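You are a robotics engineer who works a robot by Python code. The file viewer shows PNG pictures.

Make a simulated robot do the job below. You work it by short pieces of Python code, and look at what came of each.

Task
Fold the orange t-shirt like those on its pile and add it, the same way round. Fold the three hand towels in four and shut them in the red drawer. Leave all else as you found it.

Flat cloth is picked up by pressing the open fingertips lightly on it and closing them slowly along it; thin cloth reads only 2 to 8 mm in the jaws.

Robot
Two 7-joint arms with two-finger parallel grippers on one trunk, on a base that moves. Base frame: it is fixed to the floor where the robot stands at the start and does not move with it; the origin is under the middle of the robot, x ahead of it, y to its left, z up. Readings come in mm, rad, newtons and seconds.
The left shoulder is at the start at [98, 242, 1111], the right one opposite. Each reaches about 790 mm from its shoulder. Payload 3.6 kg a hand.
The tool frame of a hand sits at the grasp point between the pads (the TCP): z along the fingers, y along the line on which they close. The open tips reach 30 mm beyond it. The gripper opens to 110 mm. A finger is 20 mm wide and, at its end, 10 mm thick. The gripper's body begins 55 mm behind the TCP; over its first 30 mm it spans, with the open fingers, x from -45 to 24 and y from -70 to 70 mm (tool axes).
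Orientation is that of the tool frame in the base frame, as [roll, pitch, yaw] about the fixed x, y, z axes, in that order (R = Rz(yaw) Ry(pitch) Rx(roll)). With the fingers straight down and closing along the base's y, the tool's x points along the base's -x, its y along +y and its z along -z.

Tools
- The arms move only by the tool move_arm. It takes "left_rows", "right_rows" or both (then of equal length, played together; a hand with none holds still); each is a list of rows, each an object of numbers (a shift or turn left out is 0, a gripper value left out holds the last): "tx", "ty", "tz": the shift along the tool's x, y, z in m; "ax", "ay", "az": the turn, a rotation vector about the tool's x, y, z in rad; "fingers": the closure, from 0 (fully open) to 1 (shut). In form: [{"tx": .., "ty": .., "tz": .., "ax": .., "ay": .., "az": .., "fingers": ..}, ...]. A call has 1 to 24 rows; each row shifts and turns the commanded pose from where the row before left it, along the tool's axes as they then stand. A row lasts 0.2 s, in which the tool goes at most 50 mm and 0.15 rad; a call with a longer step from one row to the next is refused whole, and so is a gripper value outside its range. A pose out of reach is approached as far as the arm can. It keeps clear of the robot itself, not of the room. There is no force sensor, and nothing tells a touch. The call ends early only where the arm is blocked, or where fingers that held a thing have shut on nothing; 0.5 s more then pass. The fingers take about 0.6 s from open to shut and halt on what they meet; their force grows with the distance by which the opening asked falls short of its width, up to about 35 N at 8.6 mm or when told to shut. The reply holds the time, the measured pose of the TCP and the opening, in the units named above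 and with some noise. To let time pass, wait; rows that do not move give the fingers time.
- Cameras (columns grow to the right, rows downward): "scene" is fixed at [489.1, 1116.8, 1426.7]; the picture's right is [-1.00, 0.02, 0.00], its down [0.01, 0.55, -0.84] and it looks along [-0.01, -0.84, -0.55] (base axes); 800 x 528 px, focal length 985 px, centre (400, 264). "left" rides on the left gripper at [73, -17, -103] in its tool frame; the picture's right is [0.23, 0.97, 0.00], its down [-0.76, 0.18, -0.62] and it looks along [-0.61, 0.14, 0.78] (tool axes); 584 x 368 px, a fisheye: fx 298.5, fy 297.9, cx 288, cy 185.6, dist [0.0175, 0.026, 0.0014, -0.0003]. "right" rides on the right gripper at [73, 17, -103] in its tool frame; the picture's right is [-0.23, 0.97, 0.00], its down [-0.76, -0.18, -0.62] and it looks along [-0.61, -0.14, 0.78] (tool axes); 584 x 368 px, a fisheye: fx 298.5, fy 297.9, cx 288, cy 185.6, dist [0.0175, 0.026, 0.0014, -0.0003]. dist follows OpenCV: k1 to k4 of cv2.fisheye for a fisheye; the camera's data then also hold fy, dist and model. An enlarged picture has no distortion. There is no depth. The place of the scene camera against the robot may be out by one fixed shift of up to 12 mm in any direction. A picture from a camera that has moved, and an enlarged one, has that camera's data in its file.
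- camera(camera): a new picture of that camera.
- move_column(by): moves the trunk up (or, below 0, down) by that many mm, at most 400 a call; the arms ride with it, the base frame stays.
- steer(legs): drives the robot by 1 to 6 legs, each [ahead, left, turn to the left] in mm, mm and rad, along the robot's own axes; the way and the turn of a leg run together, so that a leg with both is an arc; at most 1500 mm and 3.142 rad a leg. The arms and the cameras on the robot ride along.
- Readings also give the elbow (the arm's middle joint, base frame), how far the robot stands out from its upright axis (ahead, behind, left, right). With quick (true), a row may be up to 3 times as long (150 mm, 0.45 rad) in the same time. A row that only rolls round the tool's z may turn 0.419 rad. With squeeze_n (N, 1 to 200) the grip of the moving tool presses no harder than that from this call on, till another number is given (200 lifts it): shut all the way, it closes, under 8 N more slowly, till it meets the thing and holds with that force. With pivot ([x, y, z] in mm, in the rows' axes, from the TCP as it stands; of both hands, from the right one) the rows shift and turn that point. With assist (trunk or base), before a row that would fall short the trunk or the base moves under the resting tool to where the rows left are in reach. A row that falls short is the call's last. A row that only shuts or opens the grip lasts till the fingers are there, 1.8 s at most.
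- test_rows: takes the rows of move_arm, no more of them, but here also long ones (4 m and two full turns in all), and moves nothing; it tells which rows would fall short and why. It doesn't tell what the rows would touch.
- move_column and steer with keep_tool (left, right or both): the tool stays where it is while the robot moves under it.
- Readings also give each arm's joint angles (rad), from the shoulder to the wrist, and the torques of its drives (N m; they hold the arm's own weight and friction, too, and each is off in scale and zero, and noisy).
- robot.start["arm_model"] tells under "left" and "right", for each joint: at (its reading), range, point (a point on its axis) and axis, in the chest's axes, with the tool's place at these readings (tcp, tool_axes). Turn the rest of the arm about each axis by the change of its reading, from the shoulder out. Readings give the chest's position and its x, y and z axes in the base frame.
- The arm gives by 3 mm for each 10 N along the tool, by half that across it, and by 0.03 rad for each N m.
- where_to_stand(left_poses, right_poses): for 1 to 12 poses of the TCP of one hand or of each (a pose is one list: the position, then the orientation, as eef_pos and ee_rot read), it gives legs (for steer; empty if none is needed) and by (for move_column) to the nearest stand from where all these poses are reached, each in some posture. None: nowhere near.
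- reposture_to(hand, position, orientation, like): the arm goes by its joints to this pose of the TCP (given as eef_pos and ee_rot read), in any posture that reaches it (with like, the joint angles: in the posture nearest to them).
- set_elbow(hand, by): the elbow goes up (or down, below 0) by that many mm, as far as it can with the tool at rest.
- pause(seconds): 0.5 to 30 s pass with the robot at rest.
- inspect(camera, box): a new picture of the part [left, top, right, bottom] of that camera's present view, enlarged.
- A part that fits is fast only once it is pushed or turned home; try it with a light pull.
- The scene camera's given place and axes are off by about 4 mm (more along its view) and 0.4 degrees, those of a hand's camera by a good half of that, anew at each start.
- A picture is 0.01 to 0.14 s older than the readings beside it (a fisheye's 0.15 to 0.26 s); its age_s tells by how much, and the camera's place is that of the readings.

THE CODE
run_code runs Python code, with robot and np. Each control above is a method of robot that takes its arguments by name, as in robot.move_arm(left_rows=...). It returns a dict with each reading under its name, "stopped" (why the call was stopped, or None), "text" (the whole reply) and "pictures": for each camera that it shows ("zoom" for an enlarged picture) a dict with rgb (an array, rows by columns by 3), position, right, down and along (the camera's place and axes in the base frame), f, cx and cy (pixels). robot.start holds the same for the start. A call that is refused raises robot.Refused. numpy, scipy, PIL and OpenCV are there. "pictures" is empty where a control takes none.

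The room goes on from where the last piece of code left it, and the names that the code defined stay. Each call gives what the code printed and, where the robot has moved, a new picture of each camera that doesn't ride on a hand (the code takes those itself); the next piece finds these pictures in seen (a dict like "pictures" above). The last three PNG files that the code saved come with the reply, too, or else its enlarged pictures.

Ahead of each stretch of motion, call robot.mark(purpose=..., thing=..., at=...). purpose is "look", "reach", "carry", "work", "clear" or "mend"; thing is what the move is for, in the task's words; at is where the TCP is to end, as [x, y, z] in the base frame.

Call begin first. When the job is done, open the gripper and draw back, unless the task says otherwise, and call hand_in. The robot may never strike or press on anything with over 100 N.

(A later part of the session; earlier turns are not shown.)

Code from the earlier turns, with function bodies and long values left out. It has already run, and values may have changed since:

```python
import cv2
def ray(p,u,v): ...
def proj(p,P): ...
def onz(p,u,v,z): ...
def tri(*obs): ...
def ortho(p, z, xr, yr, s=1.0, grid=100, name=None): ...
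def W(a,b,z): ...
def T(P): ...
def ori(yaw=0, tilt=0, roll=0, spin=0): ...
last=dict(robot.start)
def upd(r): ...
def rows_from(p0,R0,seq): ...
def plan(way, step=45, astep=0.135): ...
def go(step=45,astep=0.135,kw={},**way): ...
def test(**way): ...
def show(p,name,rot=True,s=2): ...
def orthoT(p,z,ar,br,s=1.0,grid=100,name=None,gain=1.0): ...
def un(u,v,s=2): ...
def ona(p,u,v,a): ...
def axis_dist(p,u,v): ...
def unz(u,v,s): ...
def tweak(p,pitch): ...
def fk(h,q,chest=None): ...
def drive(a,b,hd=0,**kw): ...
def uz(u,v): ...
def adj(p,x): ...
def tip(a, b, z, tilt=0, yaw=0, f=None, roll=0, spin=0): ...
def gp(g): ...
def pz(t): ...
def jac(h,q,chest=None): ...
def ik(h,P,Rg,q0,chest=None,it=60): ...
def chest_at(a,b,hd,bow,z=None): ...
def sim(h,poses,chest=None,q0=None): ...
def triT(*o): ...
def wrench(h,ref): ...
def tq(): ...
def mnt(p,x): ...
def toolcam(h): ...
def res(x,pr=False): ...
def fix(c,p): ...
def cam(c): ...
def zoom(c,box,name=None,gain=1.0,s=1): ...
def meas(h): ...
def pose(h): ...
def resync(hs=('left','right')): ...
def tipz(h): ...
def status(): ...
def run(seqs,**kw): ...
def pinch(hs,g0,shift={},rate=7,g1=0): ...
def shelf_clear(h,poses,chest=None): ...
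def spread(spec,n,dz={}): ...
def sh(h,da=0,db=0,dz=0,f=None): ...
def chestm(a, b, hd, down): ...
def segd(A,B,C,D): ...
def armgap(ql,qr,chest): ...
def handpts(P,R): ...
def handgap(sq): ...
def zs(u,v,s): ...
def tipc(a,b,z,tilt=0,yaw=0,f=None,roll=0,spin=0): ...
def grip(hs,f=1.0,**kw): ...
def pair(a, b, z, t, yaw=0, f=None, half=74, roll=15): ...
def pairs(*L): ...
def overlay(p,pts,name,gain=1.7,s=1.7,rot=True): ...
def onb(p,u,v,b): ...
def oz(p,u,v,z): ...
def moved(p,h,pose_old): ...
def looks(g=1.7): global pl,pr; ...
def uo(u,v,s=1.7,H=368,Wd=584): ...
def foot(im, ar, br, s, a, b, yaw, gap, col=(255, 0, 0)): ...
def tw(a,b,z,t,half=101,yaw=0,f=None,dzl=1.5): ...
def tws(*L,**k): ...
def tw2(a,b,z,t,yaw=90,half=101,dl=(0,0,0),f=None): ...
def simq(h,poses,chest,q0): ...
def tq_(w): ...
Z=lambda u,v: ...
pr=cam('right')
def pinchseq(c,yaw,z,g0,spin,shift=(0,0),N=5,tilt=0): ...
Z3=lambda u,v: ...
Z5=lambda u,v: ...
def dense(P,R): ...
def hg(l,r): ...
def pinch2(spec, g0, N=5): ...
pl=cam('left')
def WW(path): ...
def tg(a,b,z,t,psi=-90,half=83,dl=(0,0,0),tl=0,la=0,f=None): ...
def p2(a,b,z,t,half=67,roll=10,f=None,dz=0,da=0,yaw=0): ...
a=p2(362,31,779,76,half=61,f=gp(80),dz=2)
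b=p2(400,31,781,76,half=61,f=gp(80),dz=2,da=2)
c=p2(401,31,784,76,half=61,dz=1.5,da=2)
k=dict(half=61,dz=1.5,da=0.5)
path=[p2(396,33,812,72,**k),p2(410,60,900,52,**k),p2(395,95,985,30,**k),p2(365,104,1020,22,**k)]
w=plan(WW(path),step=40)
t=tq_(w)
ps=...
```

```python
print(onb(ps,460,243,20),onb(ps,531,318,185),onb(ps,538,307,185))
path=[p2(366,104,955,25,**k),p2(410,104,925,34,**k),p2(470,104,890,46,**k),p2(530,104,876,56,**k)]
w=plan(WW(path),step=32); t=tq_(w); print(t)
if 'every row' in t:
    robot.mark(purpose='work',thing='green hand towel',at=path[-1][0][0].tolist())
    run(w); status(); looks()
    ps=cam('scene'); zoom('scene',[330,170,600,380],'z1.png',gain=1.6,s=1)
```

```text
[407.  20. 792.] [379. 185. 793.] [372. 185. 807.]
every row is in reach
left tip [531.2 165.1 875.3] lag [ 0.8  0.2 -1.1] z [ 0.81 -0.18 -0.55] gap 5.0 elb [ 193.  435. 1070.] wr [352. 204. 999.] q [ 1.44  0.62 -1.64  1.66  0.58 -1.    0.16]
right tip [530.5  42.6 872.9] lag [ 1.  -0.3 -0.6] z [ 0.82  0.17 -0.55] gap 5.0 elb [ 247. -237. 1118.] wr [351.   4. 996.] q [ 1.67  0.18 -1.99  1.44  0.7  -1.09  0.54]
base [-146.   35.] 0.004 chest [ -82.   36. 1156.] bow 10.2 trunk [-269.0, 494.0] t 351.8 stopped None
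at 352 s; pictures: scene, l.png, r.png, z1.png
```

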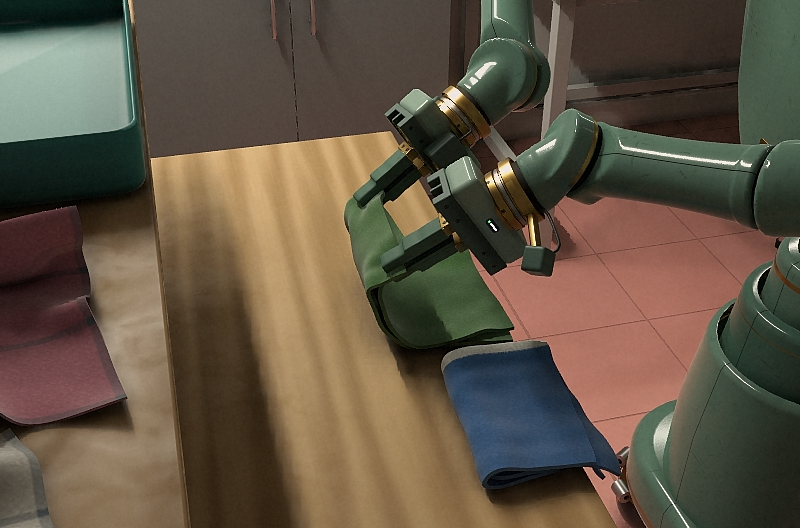

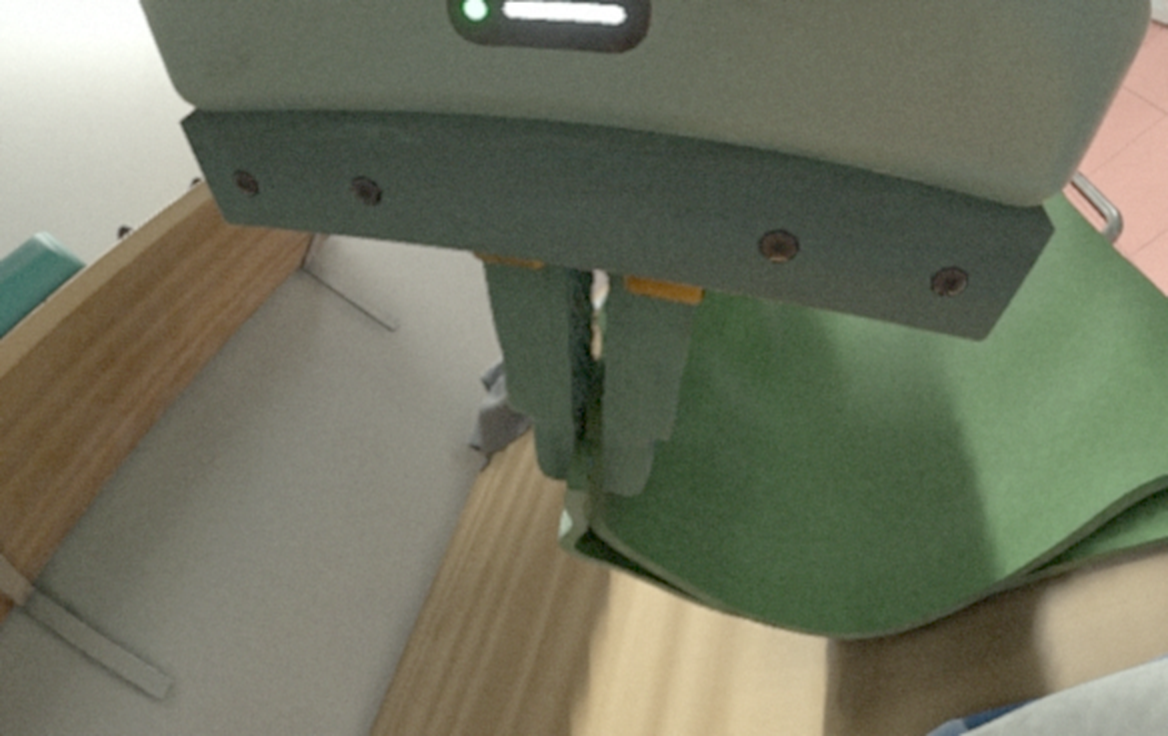

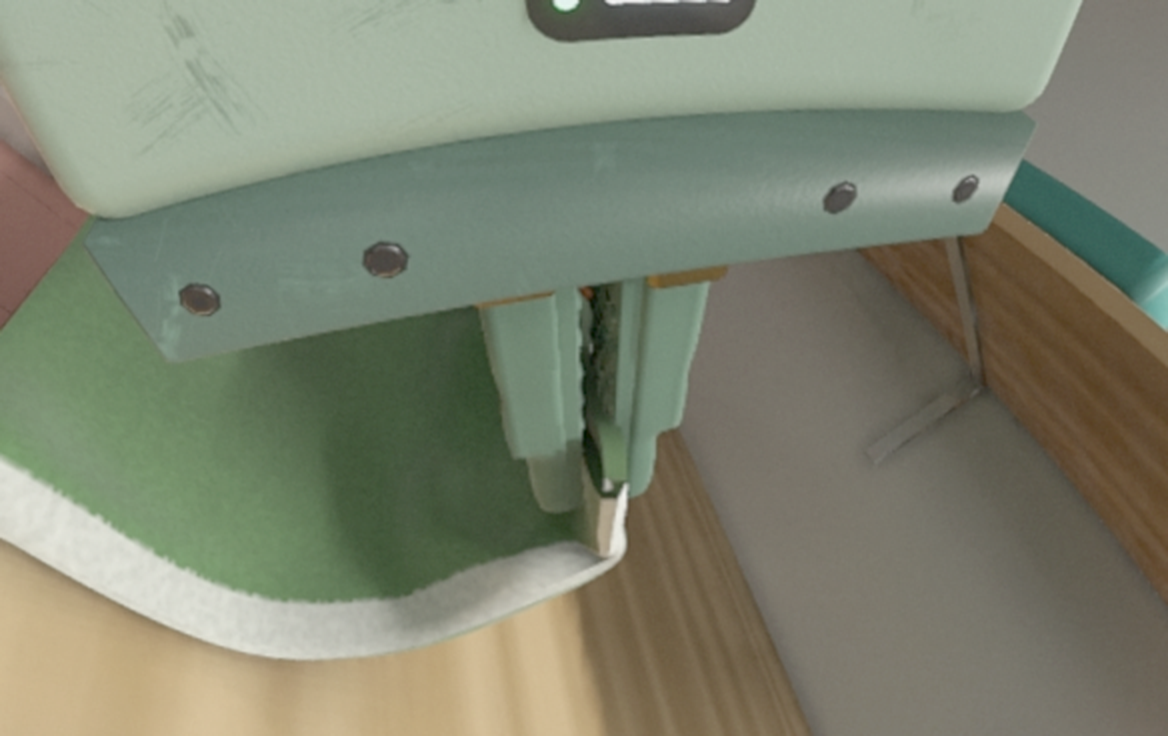

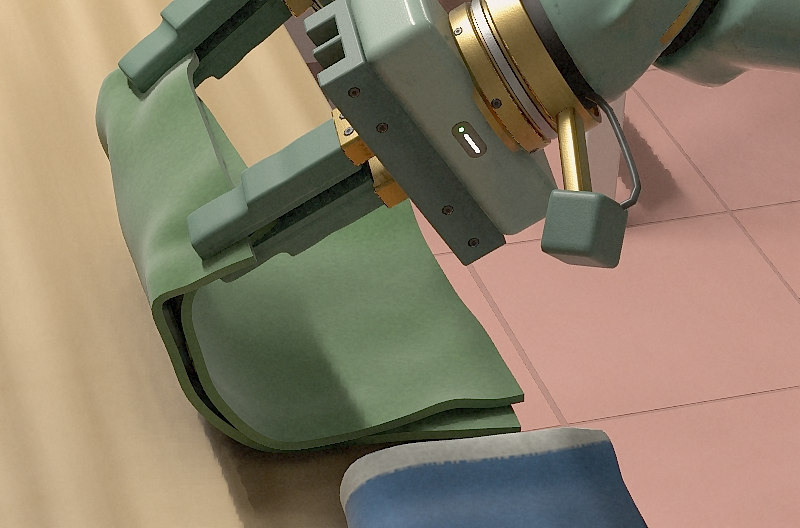

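```python
print('free top',onb(ps,513,328,180),onb(ps,513,328,186),'bottom',onb(ps,512,341,185),oz(ps,512,341,779))
print('edge line (scene)',[oz(ps,u,v,783) for u,v in ((474,262),(485,283),(500,305))])
print('left cam',[oz(pl,*un(u,v),784) for u,v in ((1065,193),(1115,243),(1167,295))])
print('right cam',[oz(pr,*un(u,v),781) for u,v in ((85,215),(40,272),(2,328))])
print('table edge',oz(ps,509,341,777),oz(ps,615,527,777),oz(ps,390,131,777))
print('bulge free side',onb(ps,373,305,185),onb(ps,400,345,185),onb(ps,366,292,185))
```

```text
free top [397. 180. 780.] [399. 186. 784.] bottom [399. 185. 766.] [406. 201. 779.]
edge line (scene) [array([399.,  51., 783.]), array([400.,  96., 783.]), array([398., 141., 783.])]
left cam [array([399.,  57., 784.]), array([398.,  97., 784.]), array([397., 128., 784.])]
right cam [array([394., 136., 781.]), array([396., 100., 781.]), array([398.,  74., 781.])]
table edge [408. 197. 777.] [408. 462. 777.] [ 406. -328.  777.]
bulge free side [553. 185. 842.] [525. 185. 785.] [560. 185. 859.]
at 352 s; pictures: none, as the robot has not moved
```

```python
path=[p2(505,104,848,59,**k),p2(478,104,806,60,**k),p2(474,104,793.5,60,**k)]
w=plan(WW(path),step=[32,28,8]); t=tq_(w); print(t)
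if 'every row' in t:
    robot.mark(purpose='work',thing='green hand towel',at=p2(402,104,808,79,**k)[0][0].tolist())
    run(w); status(); looks()
    ps=cam('scene'); zoom('scene',[330,190,600,380],'z1.png',gain=1.6,s=1)
```

```text
every row is in reach
left tip [475.8 165.  796.7] lag [1.3 0.1 2.4] z [ 0.85 -0.18 -0.49] gap 5.0 elb [ 161.  443. 1011.] wr [287. 204. 905.] q [ 1.2   0.65 -1.65  1.72  0.16 -1.05  0.4 ]
right tip [475.6  42.6 792.6] lag [ 2.  -0.3  1.3] z [ 0.86  0.17 -0.49] gap 5.0 elb [ 231. -237. 1050.] wr [287.   5. 901.] q [ 1.46  0.18 -2.03  1.49  0.4  -1.27  0.8 ]
base [-148.   35.] 0.0 chest [ -83.   35. 1156.] bow 10.2 trunk [-269.0, 494.0] t 353.5 stopped None
at 353 s; pictures: scene, l.png, r.png, z1.png
```

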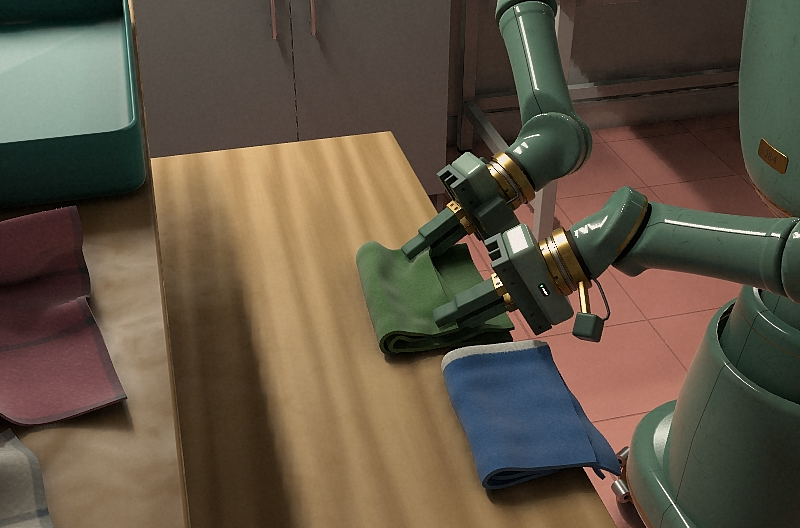

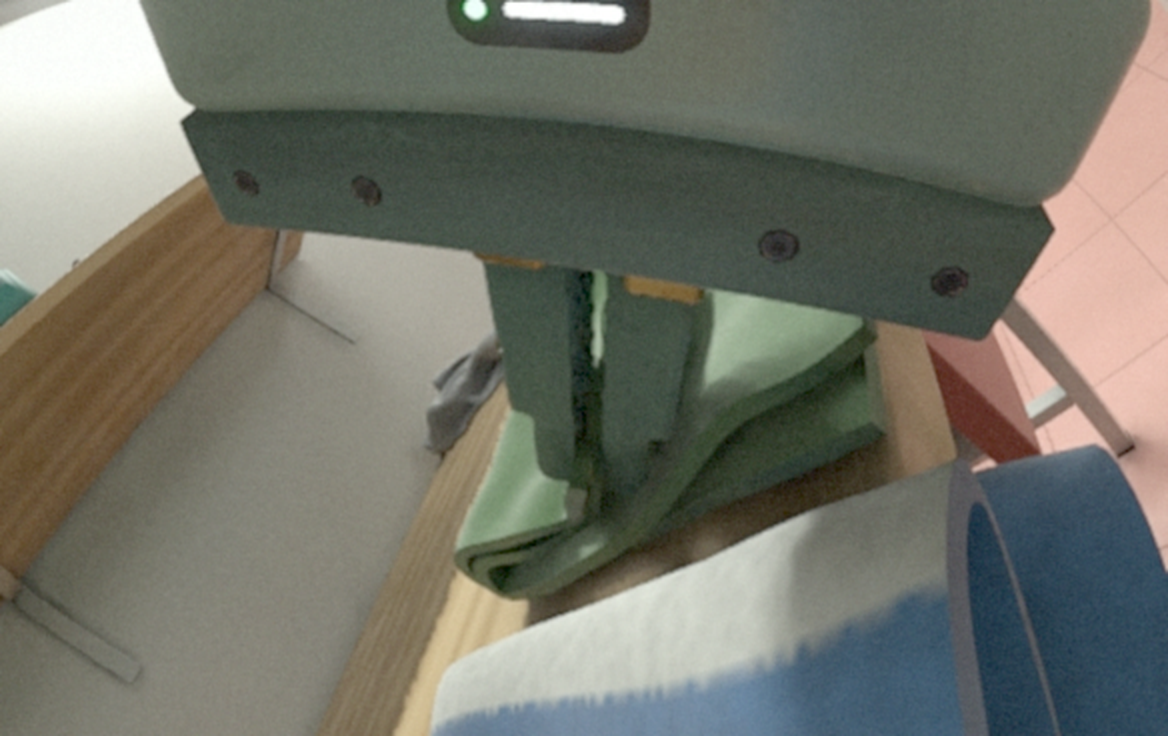

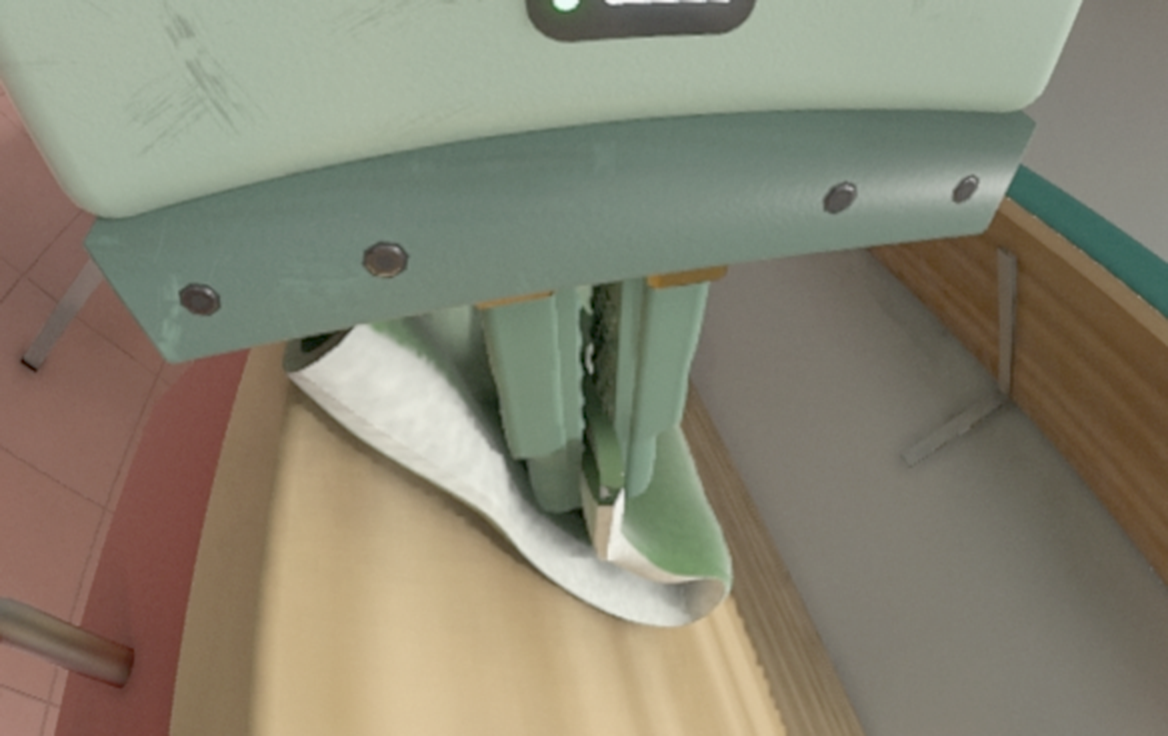

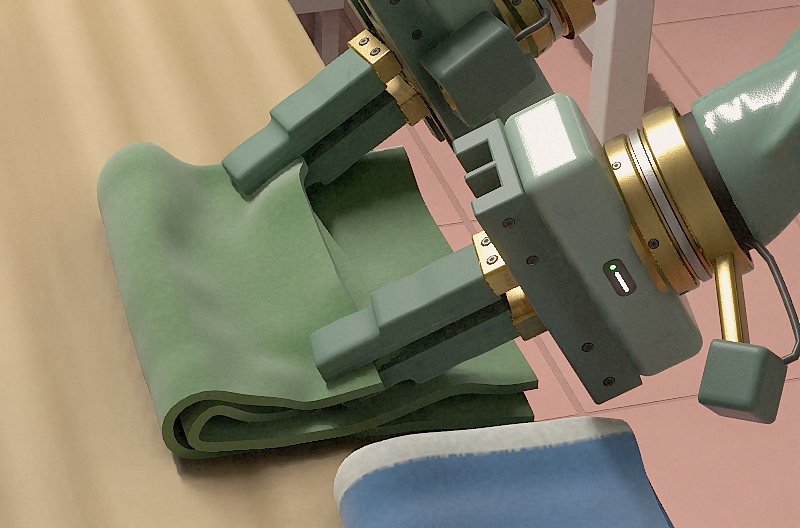

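```python
run(plan(WW([p2(452,103,793.8,60,**k)]),step=8))
ps=cam('scene'); zoom('scene',[330,190,600,380],'z0.png',gain=1.6,s=1)
path=[p2(444,103,808,64,**k),p2(404,103,810,78,**k)]
run(plan(WW(path),step=20)); status(); looks()
ps=cam('scene'); zoom('scene',[350,200,620,390],'z1.png',gain=1.6,s=1)
```

```text
left tip [405.  163.9 811.1] lag [ 0.6  0.  -0. ] z [ 0.96 -0.18 -0.2 ] gap 5.0 elb [114. 458. 969.] wr [193. 203. 857.] q [ 0.96  0.71 -1.66  1.89 -0.35 -1.33  0.68]
right tip [404.4  42.3 807.6] lag [ 0.9  0.2 -0.4] z [ 0.96  0.18 -0.21] gap 5.0 elb [ 208. -246. 1002.] wr [193.   3. 854.] q [ 1.28  0.21 -2.07  1.67  0.13 -1.75  1.05]
base [-148.   35.] 0.0 chest [ -83.   35. 1157.] bow 10.2 trunk [-269.0, 494.0] t 355.9 stopped None
at 356 s; pictures: scene, l.png, r.png, z1.png
```

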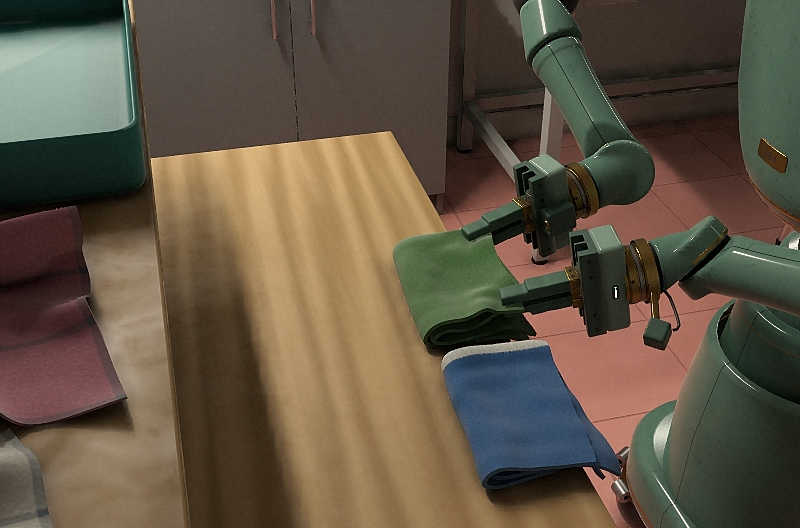

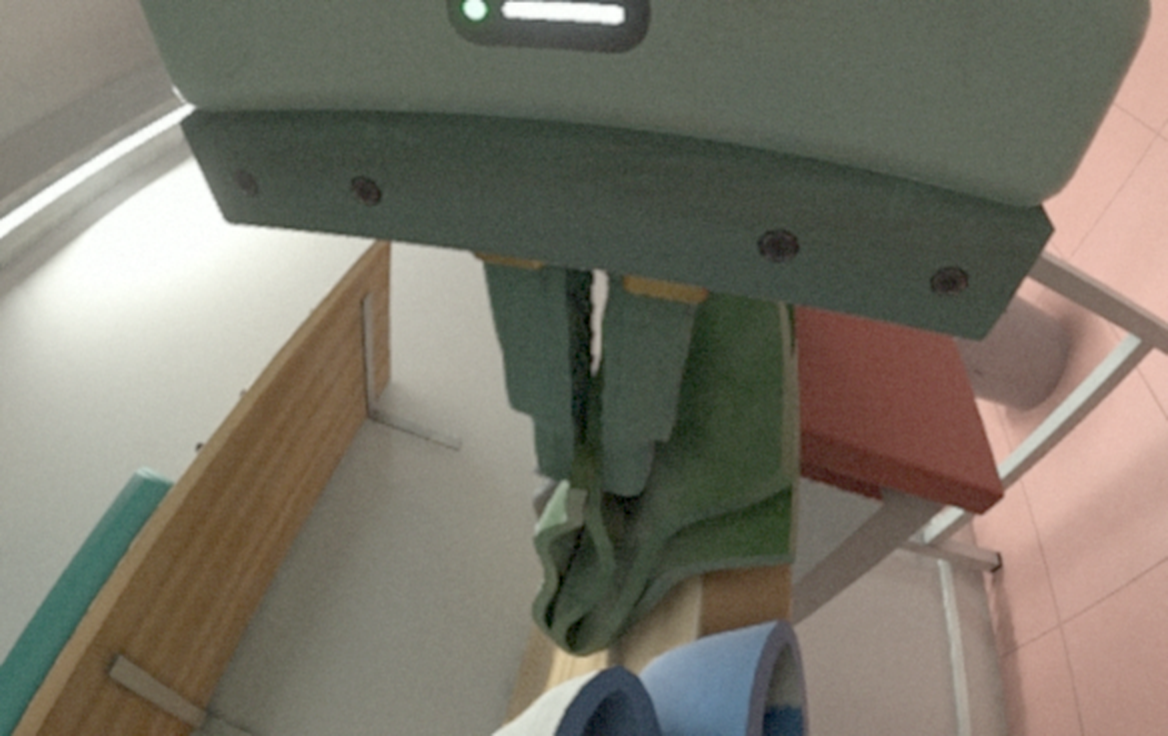

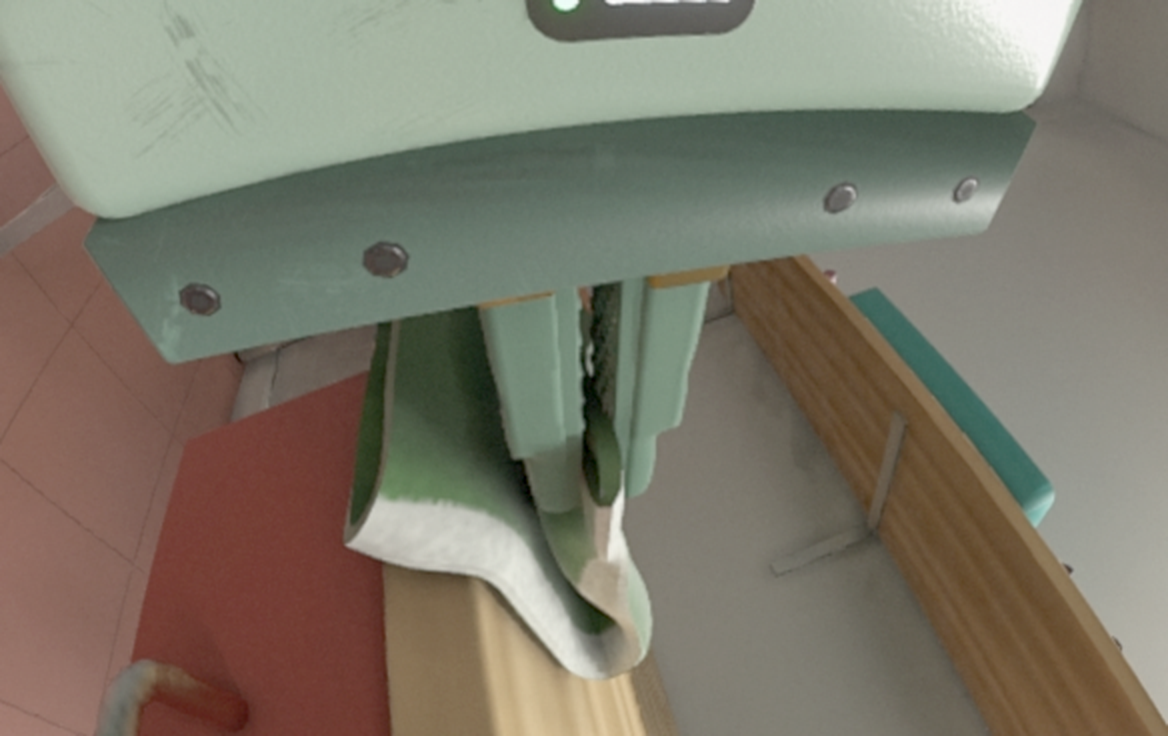

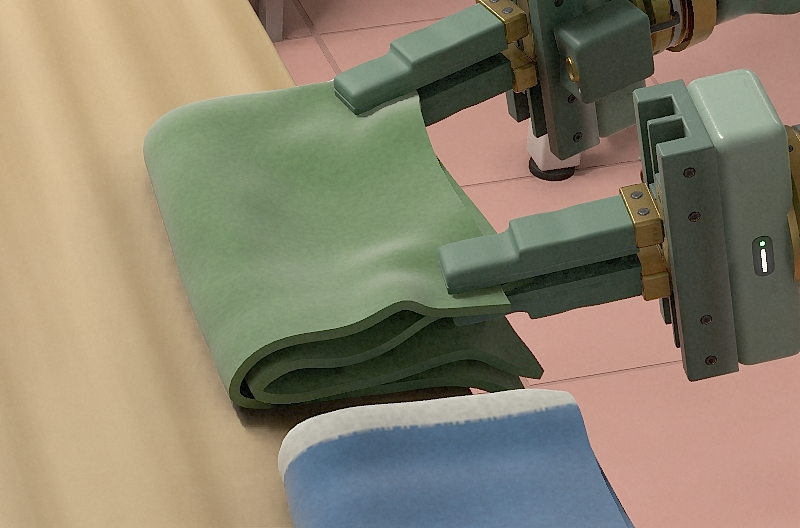

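```python
robot.mark(purpose='clear',thing='green hand towel',at=p2(330,103,815,78,**k)[0][0].tolist())
grip(['left','right'],gp(26))
run(plan(WW([p2(360,103,803,78,**k),p2(330,103,815,76,**k)]),step=22)); status(); looks()
ps=cam('scene'); zoom('scene',[350,200,620,390],'z1.png',gain=1.6,s=1)
```

```text
left tip [331.  164.8 816.3] lag [0.5 0.9 0.2] z [ 0.96 -0.18 -0.24] gap 26.1 elb [ 81. 476. 959.] wr [120. 203. 869.] q [ 0.84  0.78 -1.66  2.12 -0.34 -1.5   0.65]
right tip [330.4  41.3 812. ] lag [ 0.9 -0.6 -1. ] z [ 0.96  0.17 -0.24] gap 25.9 elb [ 185. -259.  968.] wr [119.   4. 865.] q [ 1.15  0.26 -2.01  1.89  0.16 -2.    1.02]
base [-148.   35.] 0.0 chest [ -83.   35. 1156.] bow 10.2 trunk [-269.0, 494.0] t 358.6 stopped None
at 359 s; pictures: scene, l.png, r.png, z1.png
```

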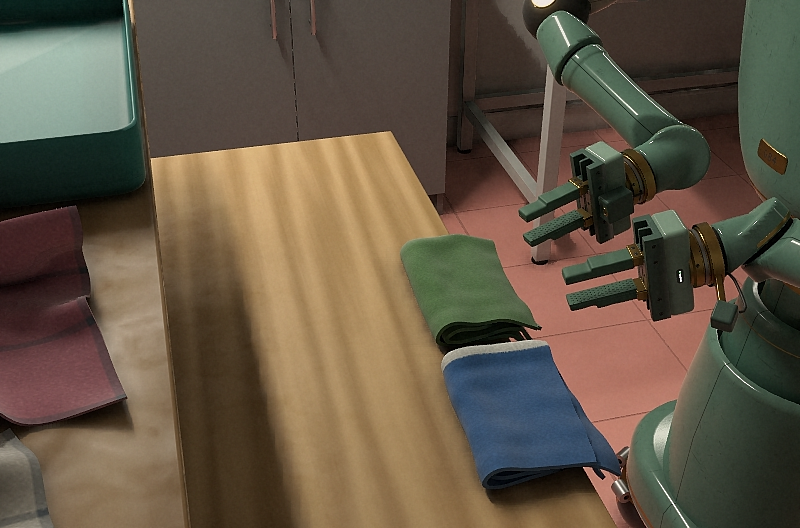

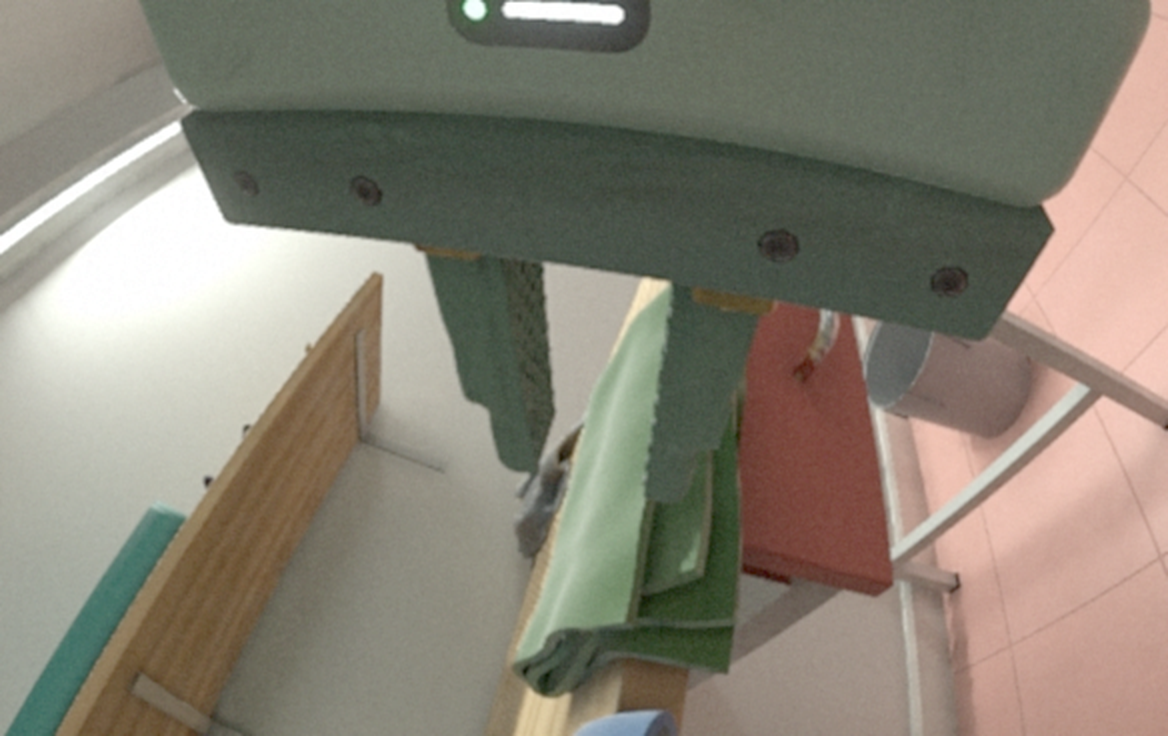

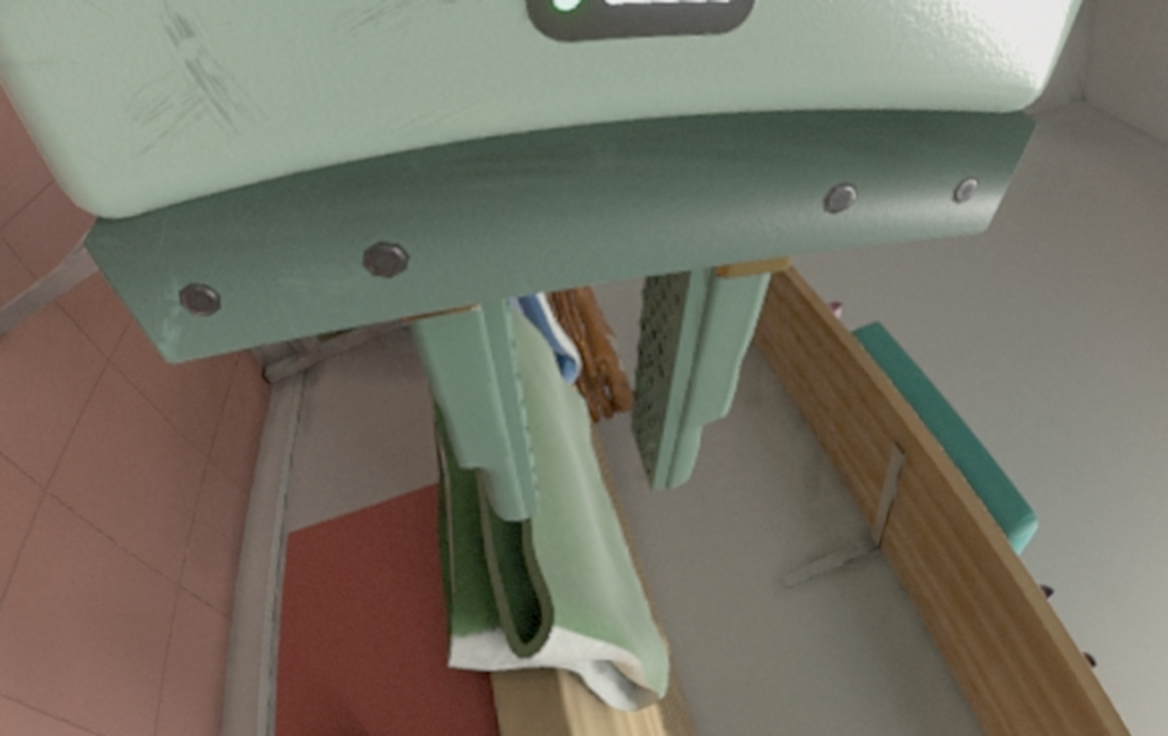

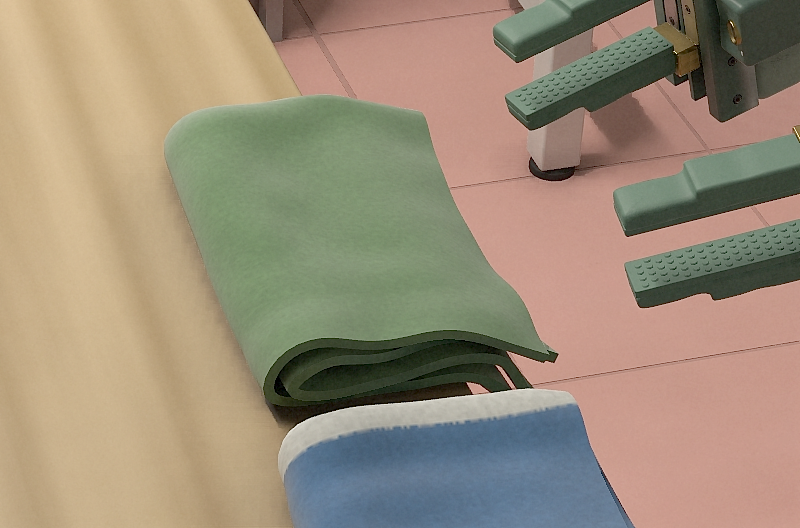

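```python
import time
A=zoom('scene',[380,220,560,360],'z0.png',gain=1.6,s=1)
time.sleep(3)
B=zoom('scene',[380,220,560,360],'z1.png',gain=1.6,s=1)
ga=cv2.cvtColor(A['rgb'],cv2.COLOR_RGB2GRAY).astype(np.float32);gb=cv2.cvtColor(B['rgb'],cv2.COLOR_RGB2GRAY).astype(np.float32)
print(cv2.phaseCorrelate(ga[50:400,50:400],gb[50:400,50:400]))
ps=cam('scene')
print('far end',onb(ps,439,340,185),onb(ps,400,252,20))
print('top near',triT((ps,540,327),(pl,*un(635,622))),triT((ps,494,240),(pr,*un(545,625))))
print('low near L',[ona(pl,*un(730,670),a) for a in (375,385,395)],[onb(pl,*un(730,670),b) for b in (180,185)])
print('low near R',[onb(pr,*un(450,665),b) for b in (20,25,30)])
```

```text
((-0.0039544554737744875, 0.004088460223471202), 0.9071384581813106)
far end [482. 185. 783.] [482.  20. 791.]
top near (array([371. , 191. , 787.2]), [2.4, 2.4]) (array([362. ,  18.7, 786.9]), [1.6, 1.6])
low near L [array([375., 195., 755.]), array([385., 190., 751.]), array([395., 186., 746.])] [array([410., 180., 740.]), array([398., 185., 745.])]
low near R [array([371.,  20., 752.]), array([382.,  25., 746.]), array([393.,  30., 741.])]
at 359 s; pictures: z0.png, z1.png
```

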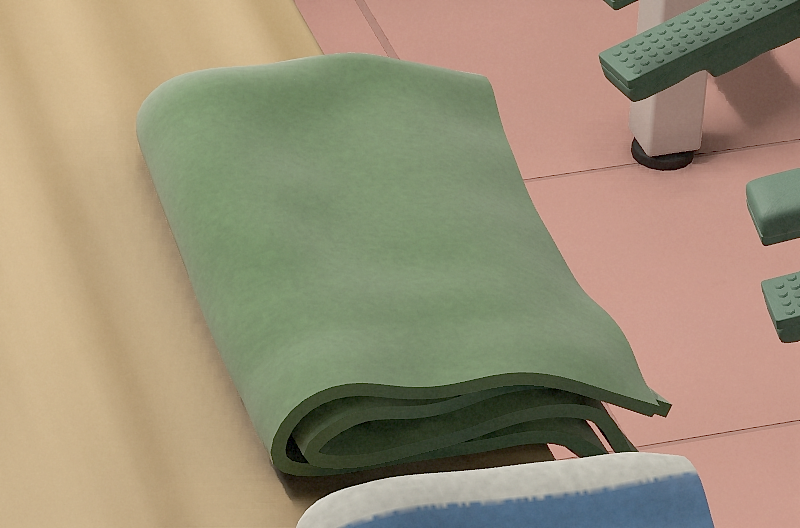

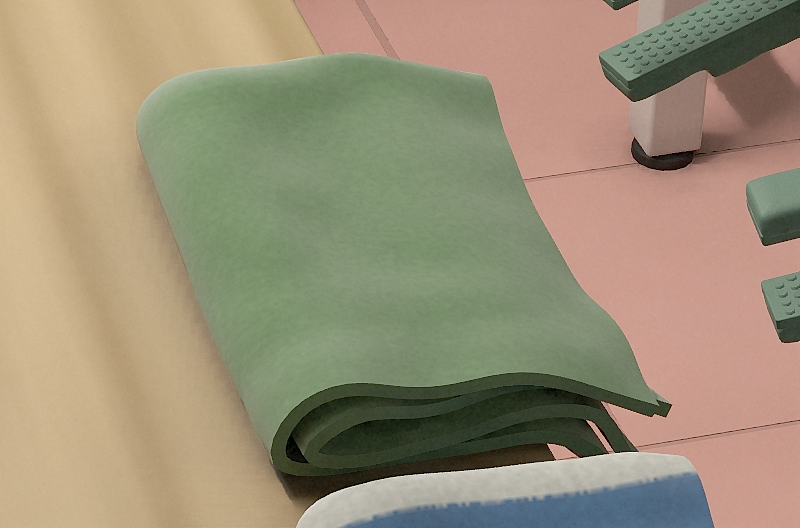

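```python
L=[tipc(345,150,900,55,roll=-5,spin=50,f=gp(44)),tipc(470,100,925,28,spin=0,f=gp(44))]
R=[tipc(345,-10,900,55,roll=5,spin=-50,f=gp(44)),tipc(470,-85,925,28,spin=0,f=gp(44))]
w=plan(dict(left=L,right=R)); print(len(w['left']),tq_(w)); print([round(hg(l,r)) for l,r in zip(w['left'],w['right'])])
ql=sim('left',L); qr=sim('right',R)
for ba,bb,hd in ((80,-200,0),(100,-200,0),(80,-200,-10),(60,-200,-10)):
    ch=chestm(ba,bb,hd,270)
    print(ba,bb,hd,simq('left',[tipc(815,-170,783,30)],ch,ql),simq('right',[tipc(805,-270,781,30)],ch,qr))
```

```text
15 every row is in reach
[52, 41, 33, 27, 22, 19, 19, 14, 11, 10, 12, 16, 24, 35, 49]
left [321. 153. 917.] err 0 worst 0 q [ 0.76  0.61 -1.07  2.36  0.59 -1.92  0.91] elb [ 97. 435. 935.] wr [ 166.  169. 1026.] d 283.0
left [456. 100. 951.] err 0 worst 0 q [ 1.   -0.03 -0.56  1.57  1.04 -2.37  1.47] elb [181. 252. 958.] wr [ 367.  100. 1119.] d 467.0
right [321. -13. 917.] err 0 worst 0 q [ 1.04  0.44 -1.38  2.24  0.72 -2.11  1.25] elb [ 165. -312.  965.] wr [ 165.  -29. 1026.] d 316.0
right [456. -85. 951.] err 0 worst 0 q [ 1.15  0.33 -0.83  1.66  1.34 -2.18  1.59] elb [ 198. -286.  998.] wr [ 367.  -85. 1119.] d 448.0
80 -200 0 (9, 500, 601, 9) (0, 480, 589, 9)
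100 -200 0 (0, 505, 592, 9) (0, 485, 571, 9)
80 -200 -10 (0, 487, 568, 9) (39, 480, 602, 9)
60 -200 -10 (0, 491, 586, 9) (44, 484, 603, 9)
at 359 s; pictures: scene
```

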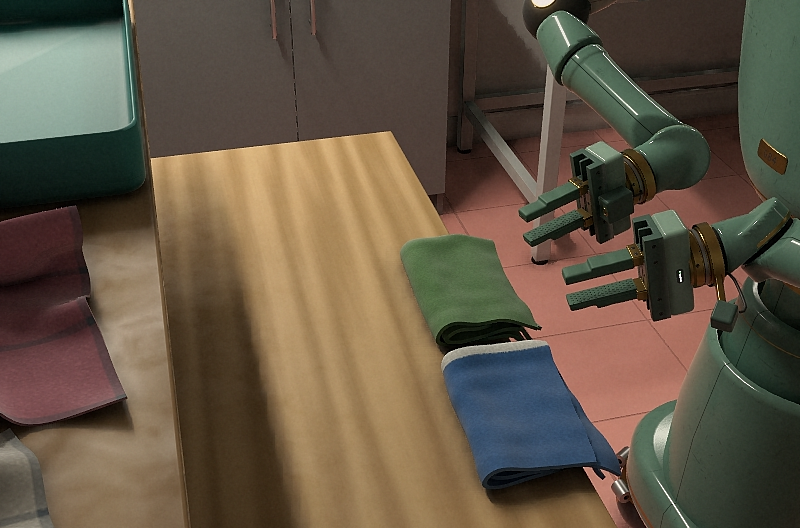

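```python
print({k_:v for k_,v in last.items() if 'out' in k_})
L=[tipc(340,175,900,55,roll=-5,spin=50,f=gp(44)),tipc(442,120,920,28,spin=0,f=gp(44))]
R=[tipc(340,-30,900,55,roll=5,spin=-50,f=gp(44)),tipc(425,-90,920,28,spin=0,f=gp(44))]
w=plan(dict(left=L,right=R)); t=tq_(w); print(len(w['left']),t); print([round(hg(l,r)) for l,r in zip(w['left'],w['right'])])
if 'every row' in t:
    robot.mark(purpose='reach',thing='grey hand towel',at=tipc(720,-115,920,28)[0].tolist())
    run(w); status()
    print({k_:v for k_,v in last.items() if 'out' in k_})
```

```text
{'stands out': [490.0, 320.0, 500.0, 360.0], "left joints allow a turn about the tool's z of": [4.538, -4.363], "right joints allow a turn about the tool's z of": [3.316, -4.712]}
15 every row is in reach
[58, 54, 52, 52, 54, 58, 64, 56, 51, 48, 48, 50, 55, 64, 76]
left tip [442.3 119.9 914.6] lag [ 0.3 -0.1 -0.7] z [ 0.47  0.   -0.88] gap 44.1 elb [175. 295. 952.] wr [ 338.  120. 1114.] q [ 0.98  0.12 -0.65  1.73  1.23 -2.44  1.65]
right tip [426.6 -90.5 914.6] lag [ 1.7 -0.5 -0.7] z [ 0.47  0.   -0.89] gap 43.9 elb [ 185. -315.  996.] wr [ 324.  -90. 1114.] q [ 1.12  0.43 -0.9   1.86  1.44 -2.24  1.77]
base [-148.   35.] 0.0 chest [ -83.   36. 1156.] bow 10.2 trunk [-269.0, 494.0] t 362.3 stopped None
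{'stands out': [600.0, 320.0, 320.0, 420.0], "left joints allow a turn about the tool's z of": [4.712, -1.92], "right joints allow a turn about the tool's z of": [1.92, -4.712]}
at 362 s; pictures: scene
```

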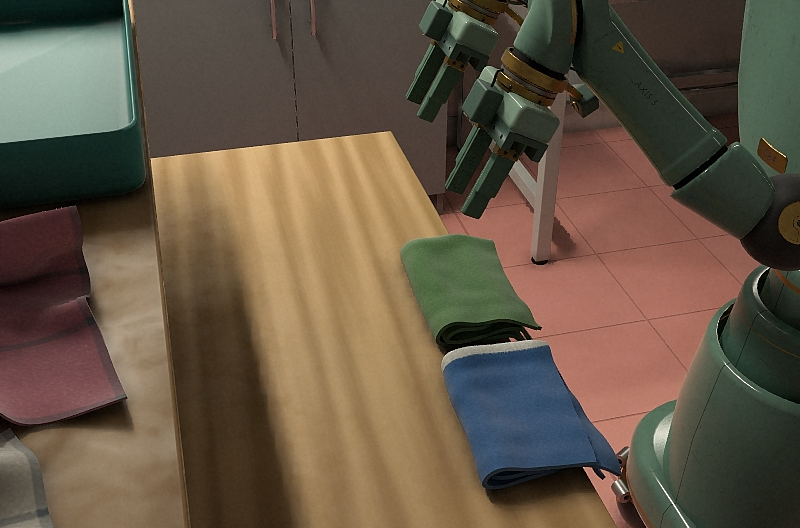

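```python
ps=cam('scene'); zoom('scene',[560,330,800,528],'z1.png',gain=1.6,s=1)
B0=np.array([-148,35.])
for u,v in ((630,440),(625,470),(613,487),(675,400),(722,305),(740,130)):
    o,d=ray(ps,u,v);o=T(o);d=T(d); s=((B0-o[:2])@d[:2])/(d[:2]@d[:2]); P=o+s*d; print((u,v),P.round(0),np.linalg.norm(P[:2]-B0).round(0))
looks()
```

```text
(630, 440) [ 56. -94. 280.] 242.0
(625, 470) [ 56. -94. 211.] 241.0
(613, 487) [ 70. -99. 169.] 256.0
(675, 400) [  3. -71. 377.] 184.0
(722, 305) [-31. -52. 570.] 146.0
(740, 130) [ -7. -65. 852.] 173.0
at 362 s; pictures: z1.png, l.png, r.png
```

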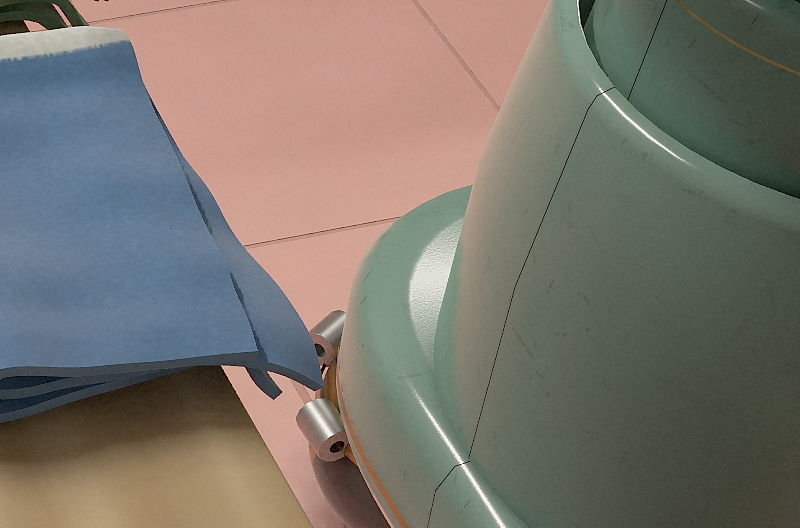

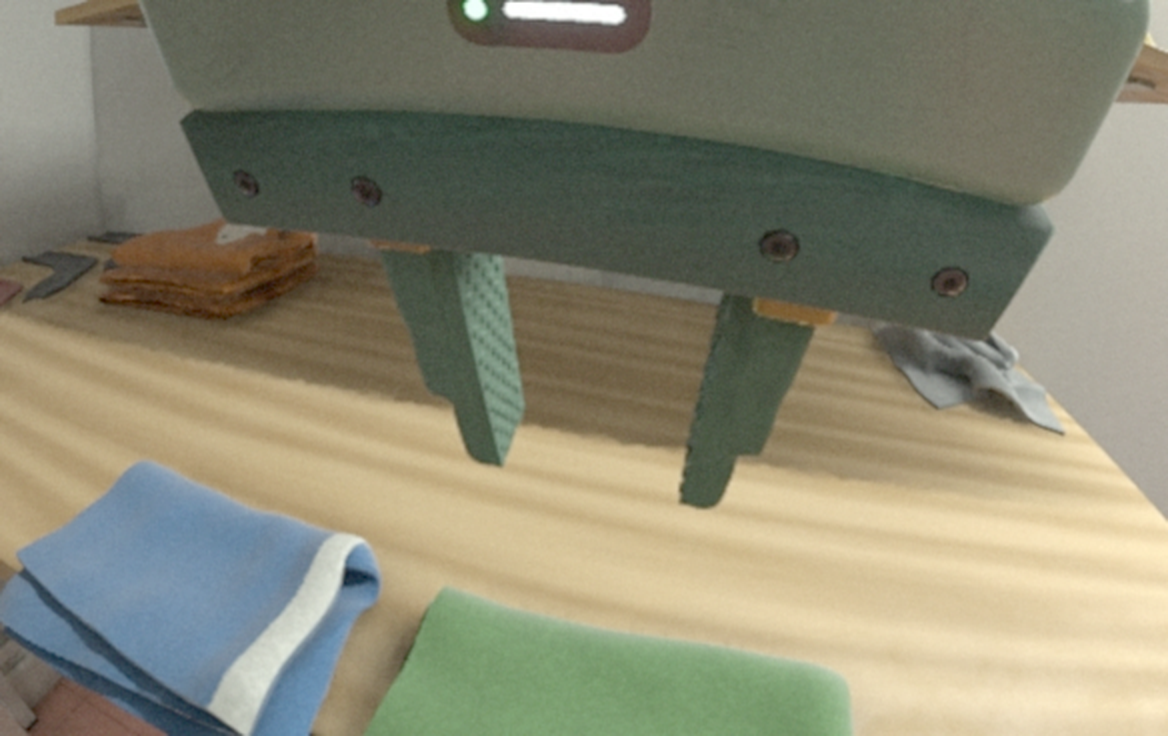

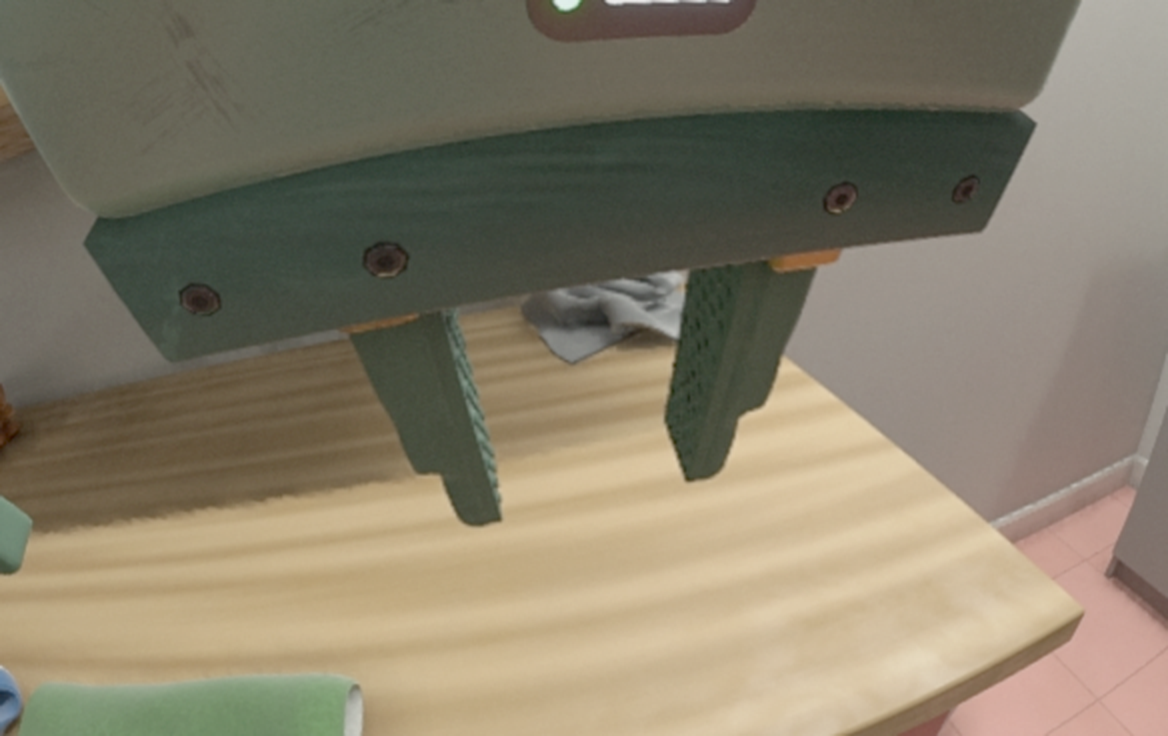

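```python
upd(robot.set_elbow(hand='left',by=220)); upd(robot.set_elbow(hand='right',by=180)); resync(); status()
for ba,bb,hd in ((125,-170,-4),(125,-170,-6)):
    ch=chestm(ba,bb,hd,270)
    print(ba,bb,hd,simq('left',[tipc(815,-175,787,33)],ch,last['left_joint angles']),simq('right',[tipc(805,-270,785,33)],ch,last['right_joint angles']))
drive(125,-170,-4); resync(); status(); looks()
```

```text
left tip [442.6 120.2 914.6] lag [0. 0. 0.] z [ 0.47 -0.   -0.88] gap 44.1 elb [ 230.  384. 1166.] wr [ 340.  121. 1114.] q [ 1.82  0.44 -1.78  1.73  1.56 -1.51  1.84]
right tip [426.6 -90.8 913.9] lag [0. 0. 0.] z [ 0.47 -0.   -0.88] gap 43.9 elb [ 214. -351. 1175.] wr [ 323.  -90. 1114.] q [ 1.86  0.57 -1.83  1.87  1.54 -1.48  1.84]
base [-148.   35.] 0.0 chest [ -82.   35. 1154.] bow 10.3 trunk [-269.0, 494.0] t 365.8 stopped None
125 -170 -4 (0, 472, 560, 9) (0, 437, 549, 9)
125 -170 -6 (0, 469, 551, 9) (0, 439, 557, 9)
left tip [ 719.9 -125.5  914.7] lag [0. 0. 0.] z [ 0.46 -0.03 -0.88] gap 44.1 elb [ 527.  153. 1166.] wr [ 617. -118. 1115.] q [ 1.82  0.44 -1.78  1.73  1.56 -1.51  1.84]
right tip [ 689.6 -334.6  913.9] lag [0. 0. 0.] z [ 0.46 -0.03 -0.89] gap 43.9 elb [ 460. -580. 1175.] wr [ 586. -327. 1114.] q [ 1.86  0.57 -1.83  1.87  1.54 -1.48  1.84]
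base [ 127. -169.] -0.065 chest [ 191. -174. 1155.] bow 10.3 trunk [-268.0, 495.0] t 370.2 stopped None
at 370 s; pictures: scene, l.png, r.png
```

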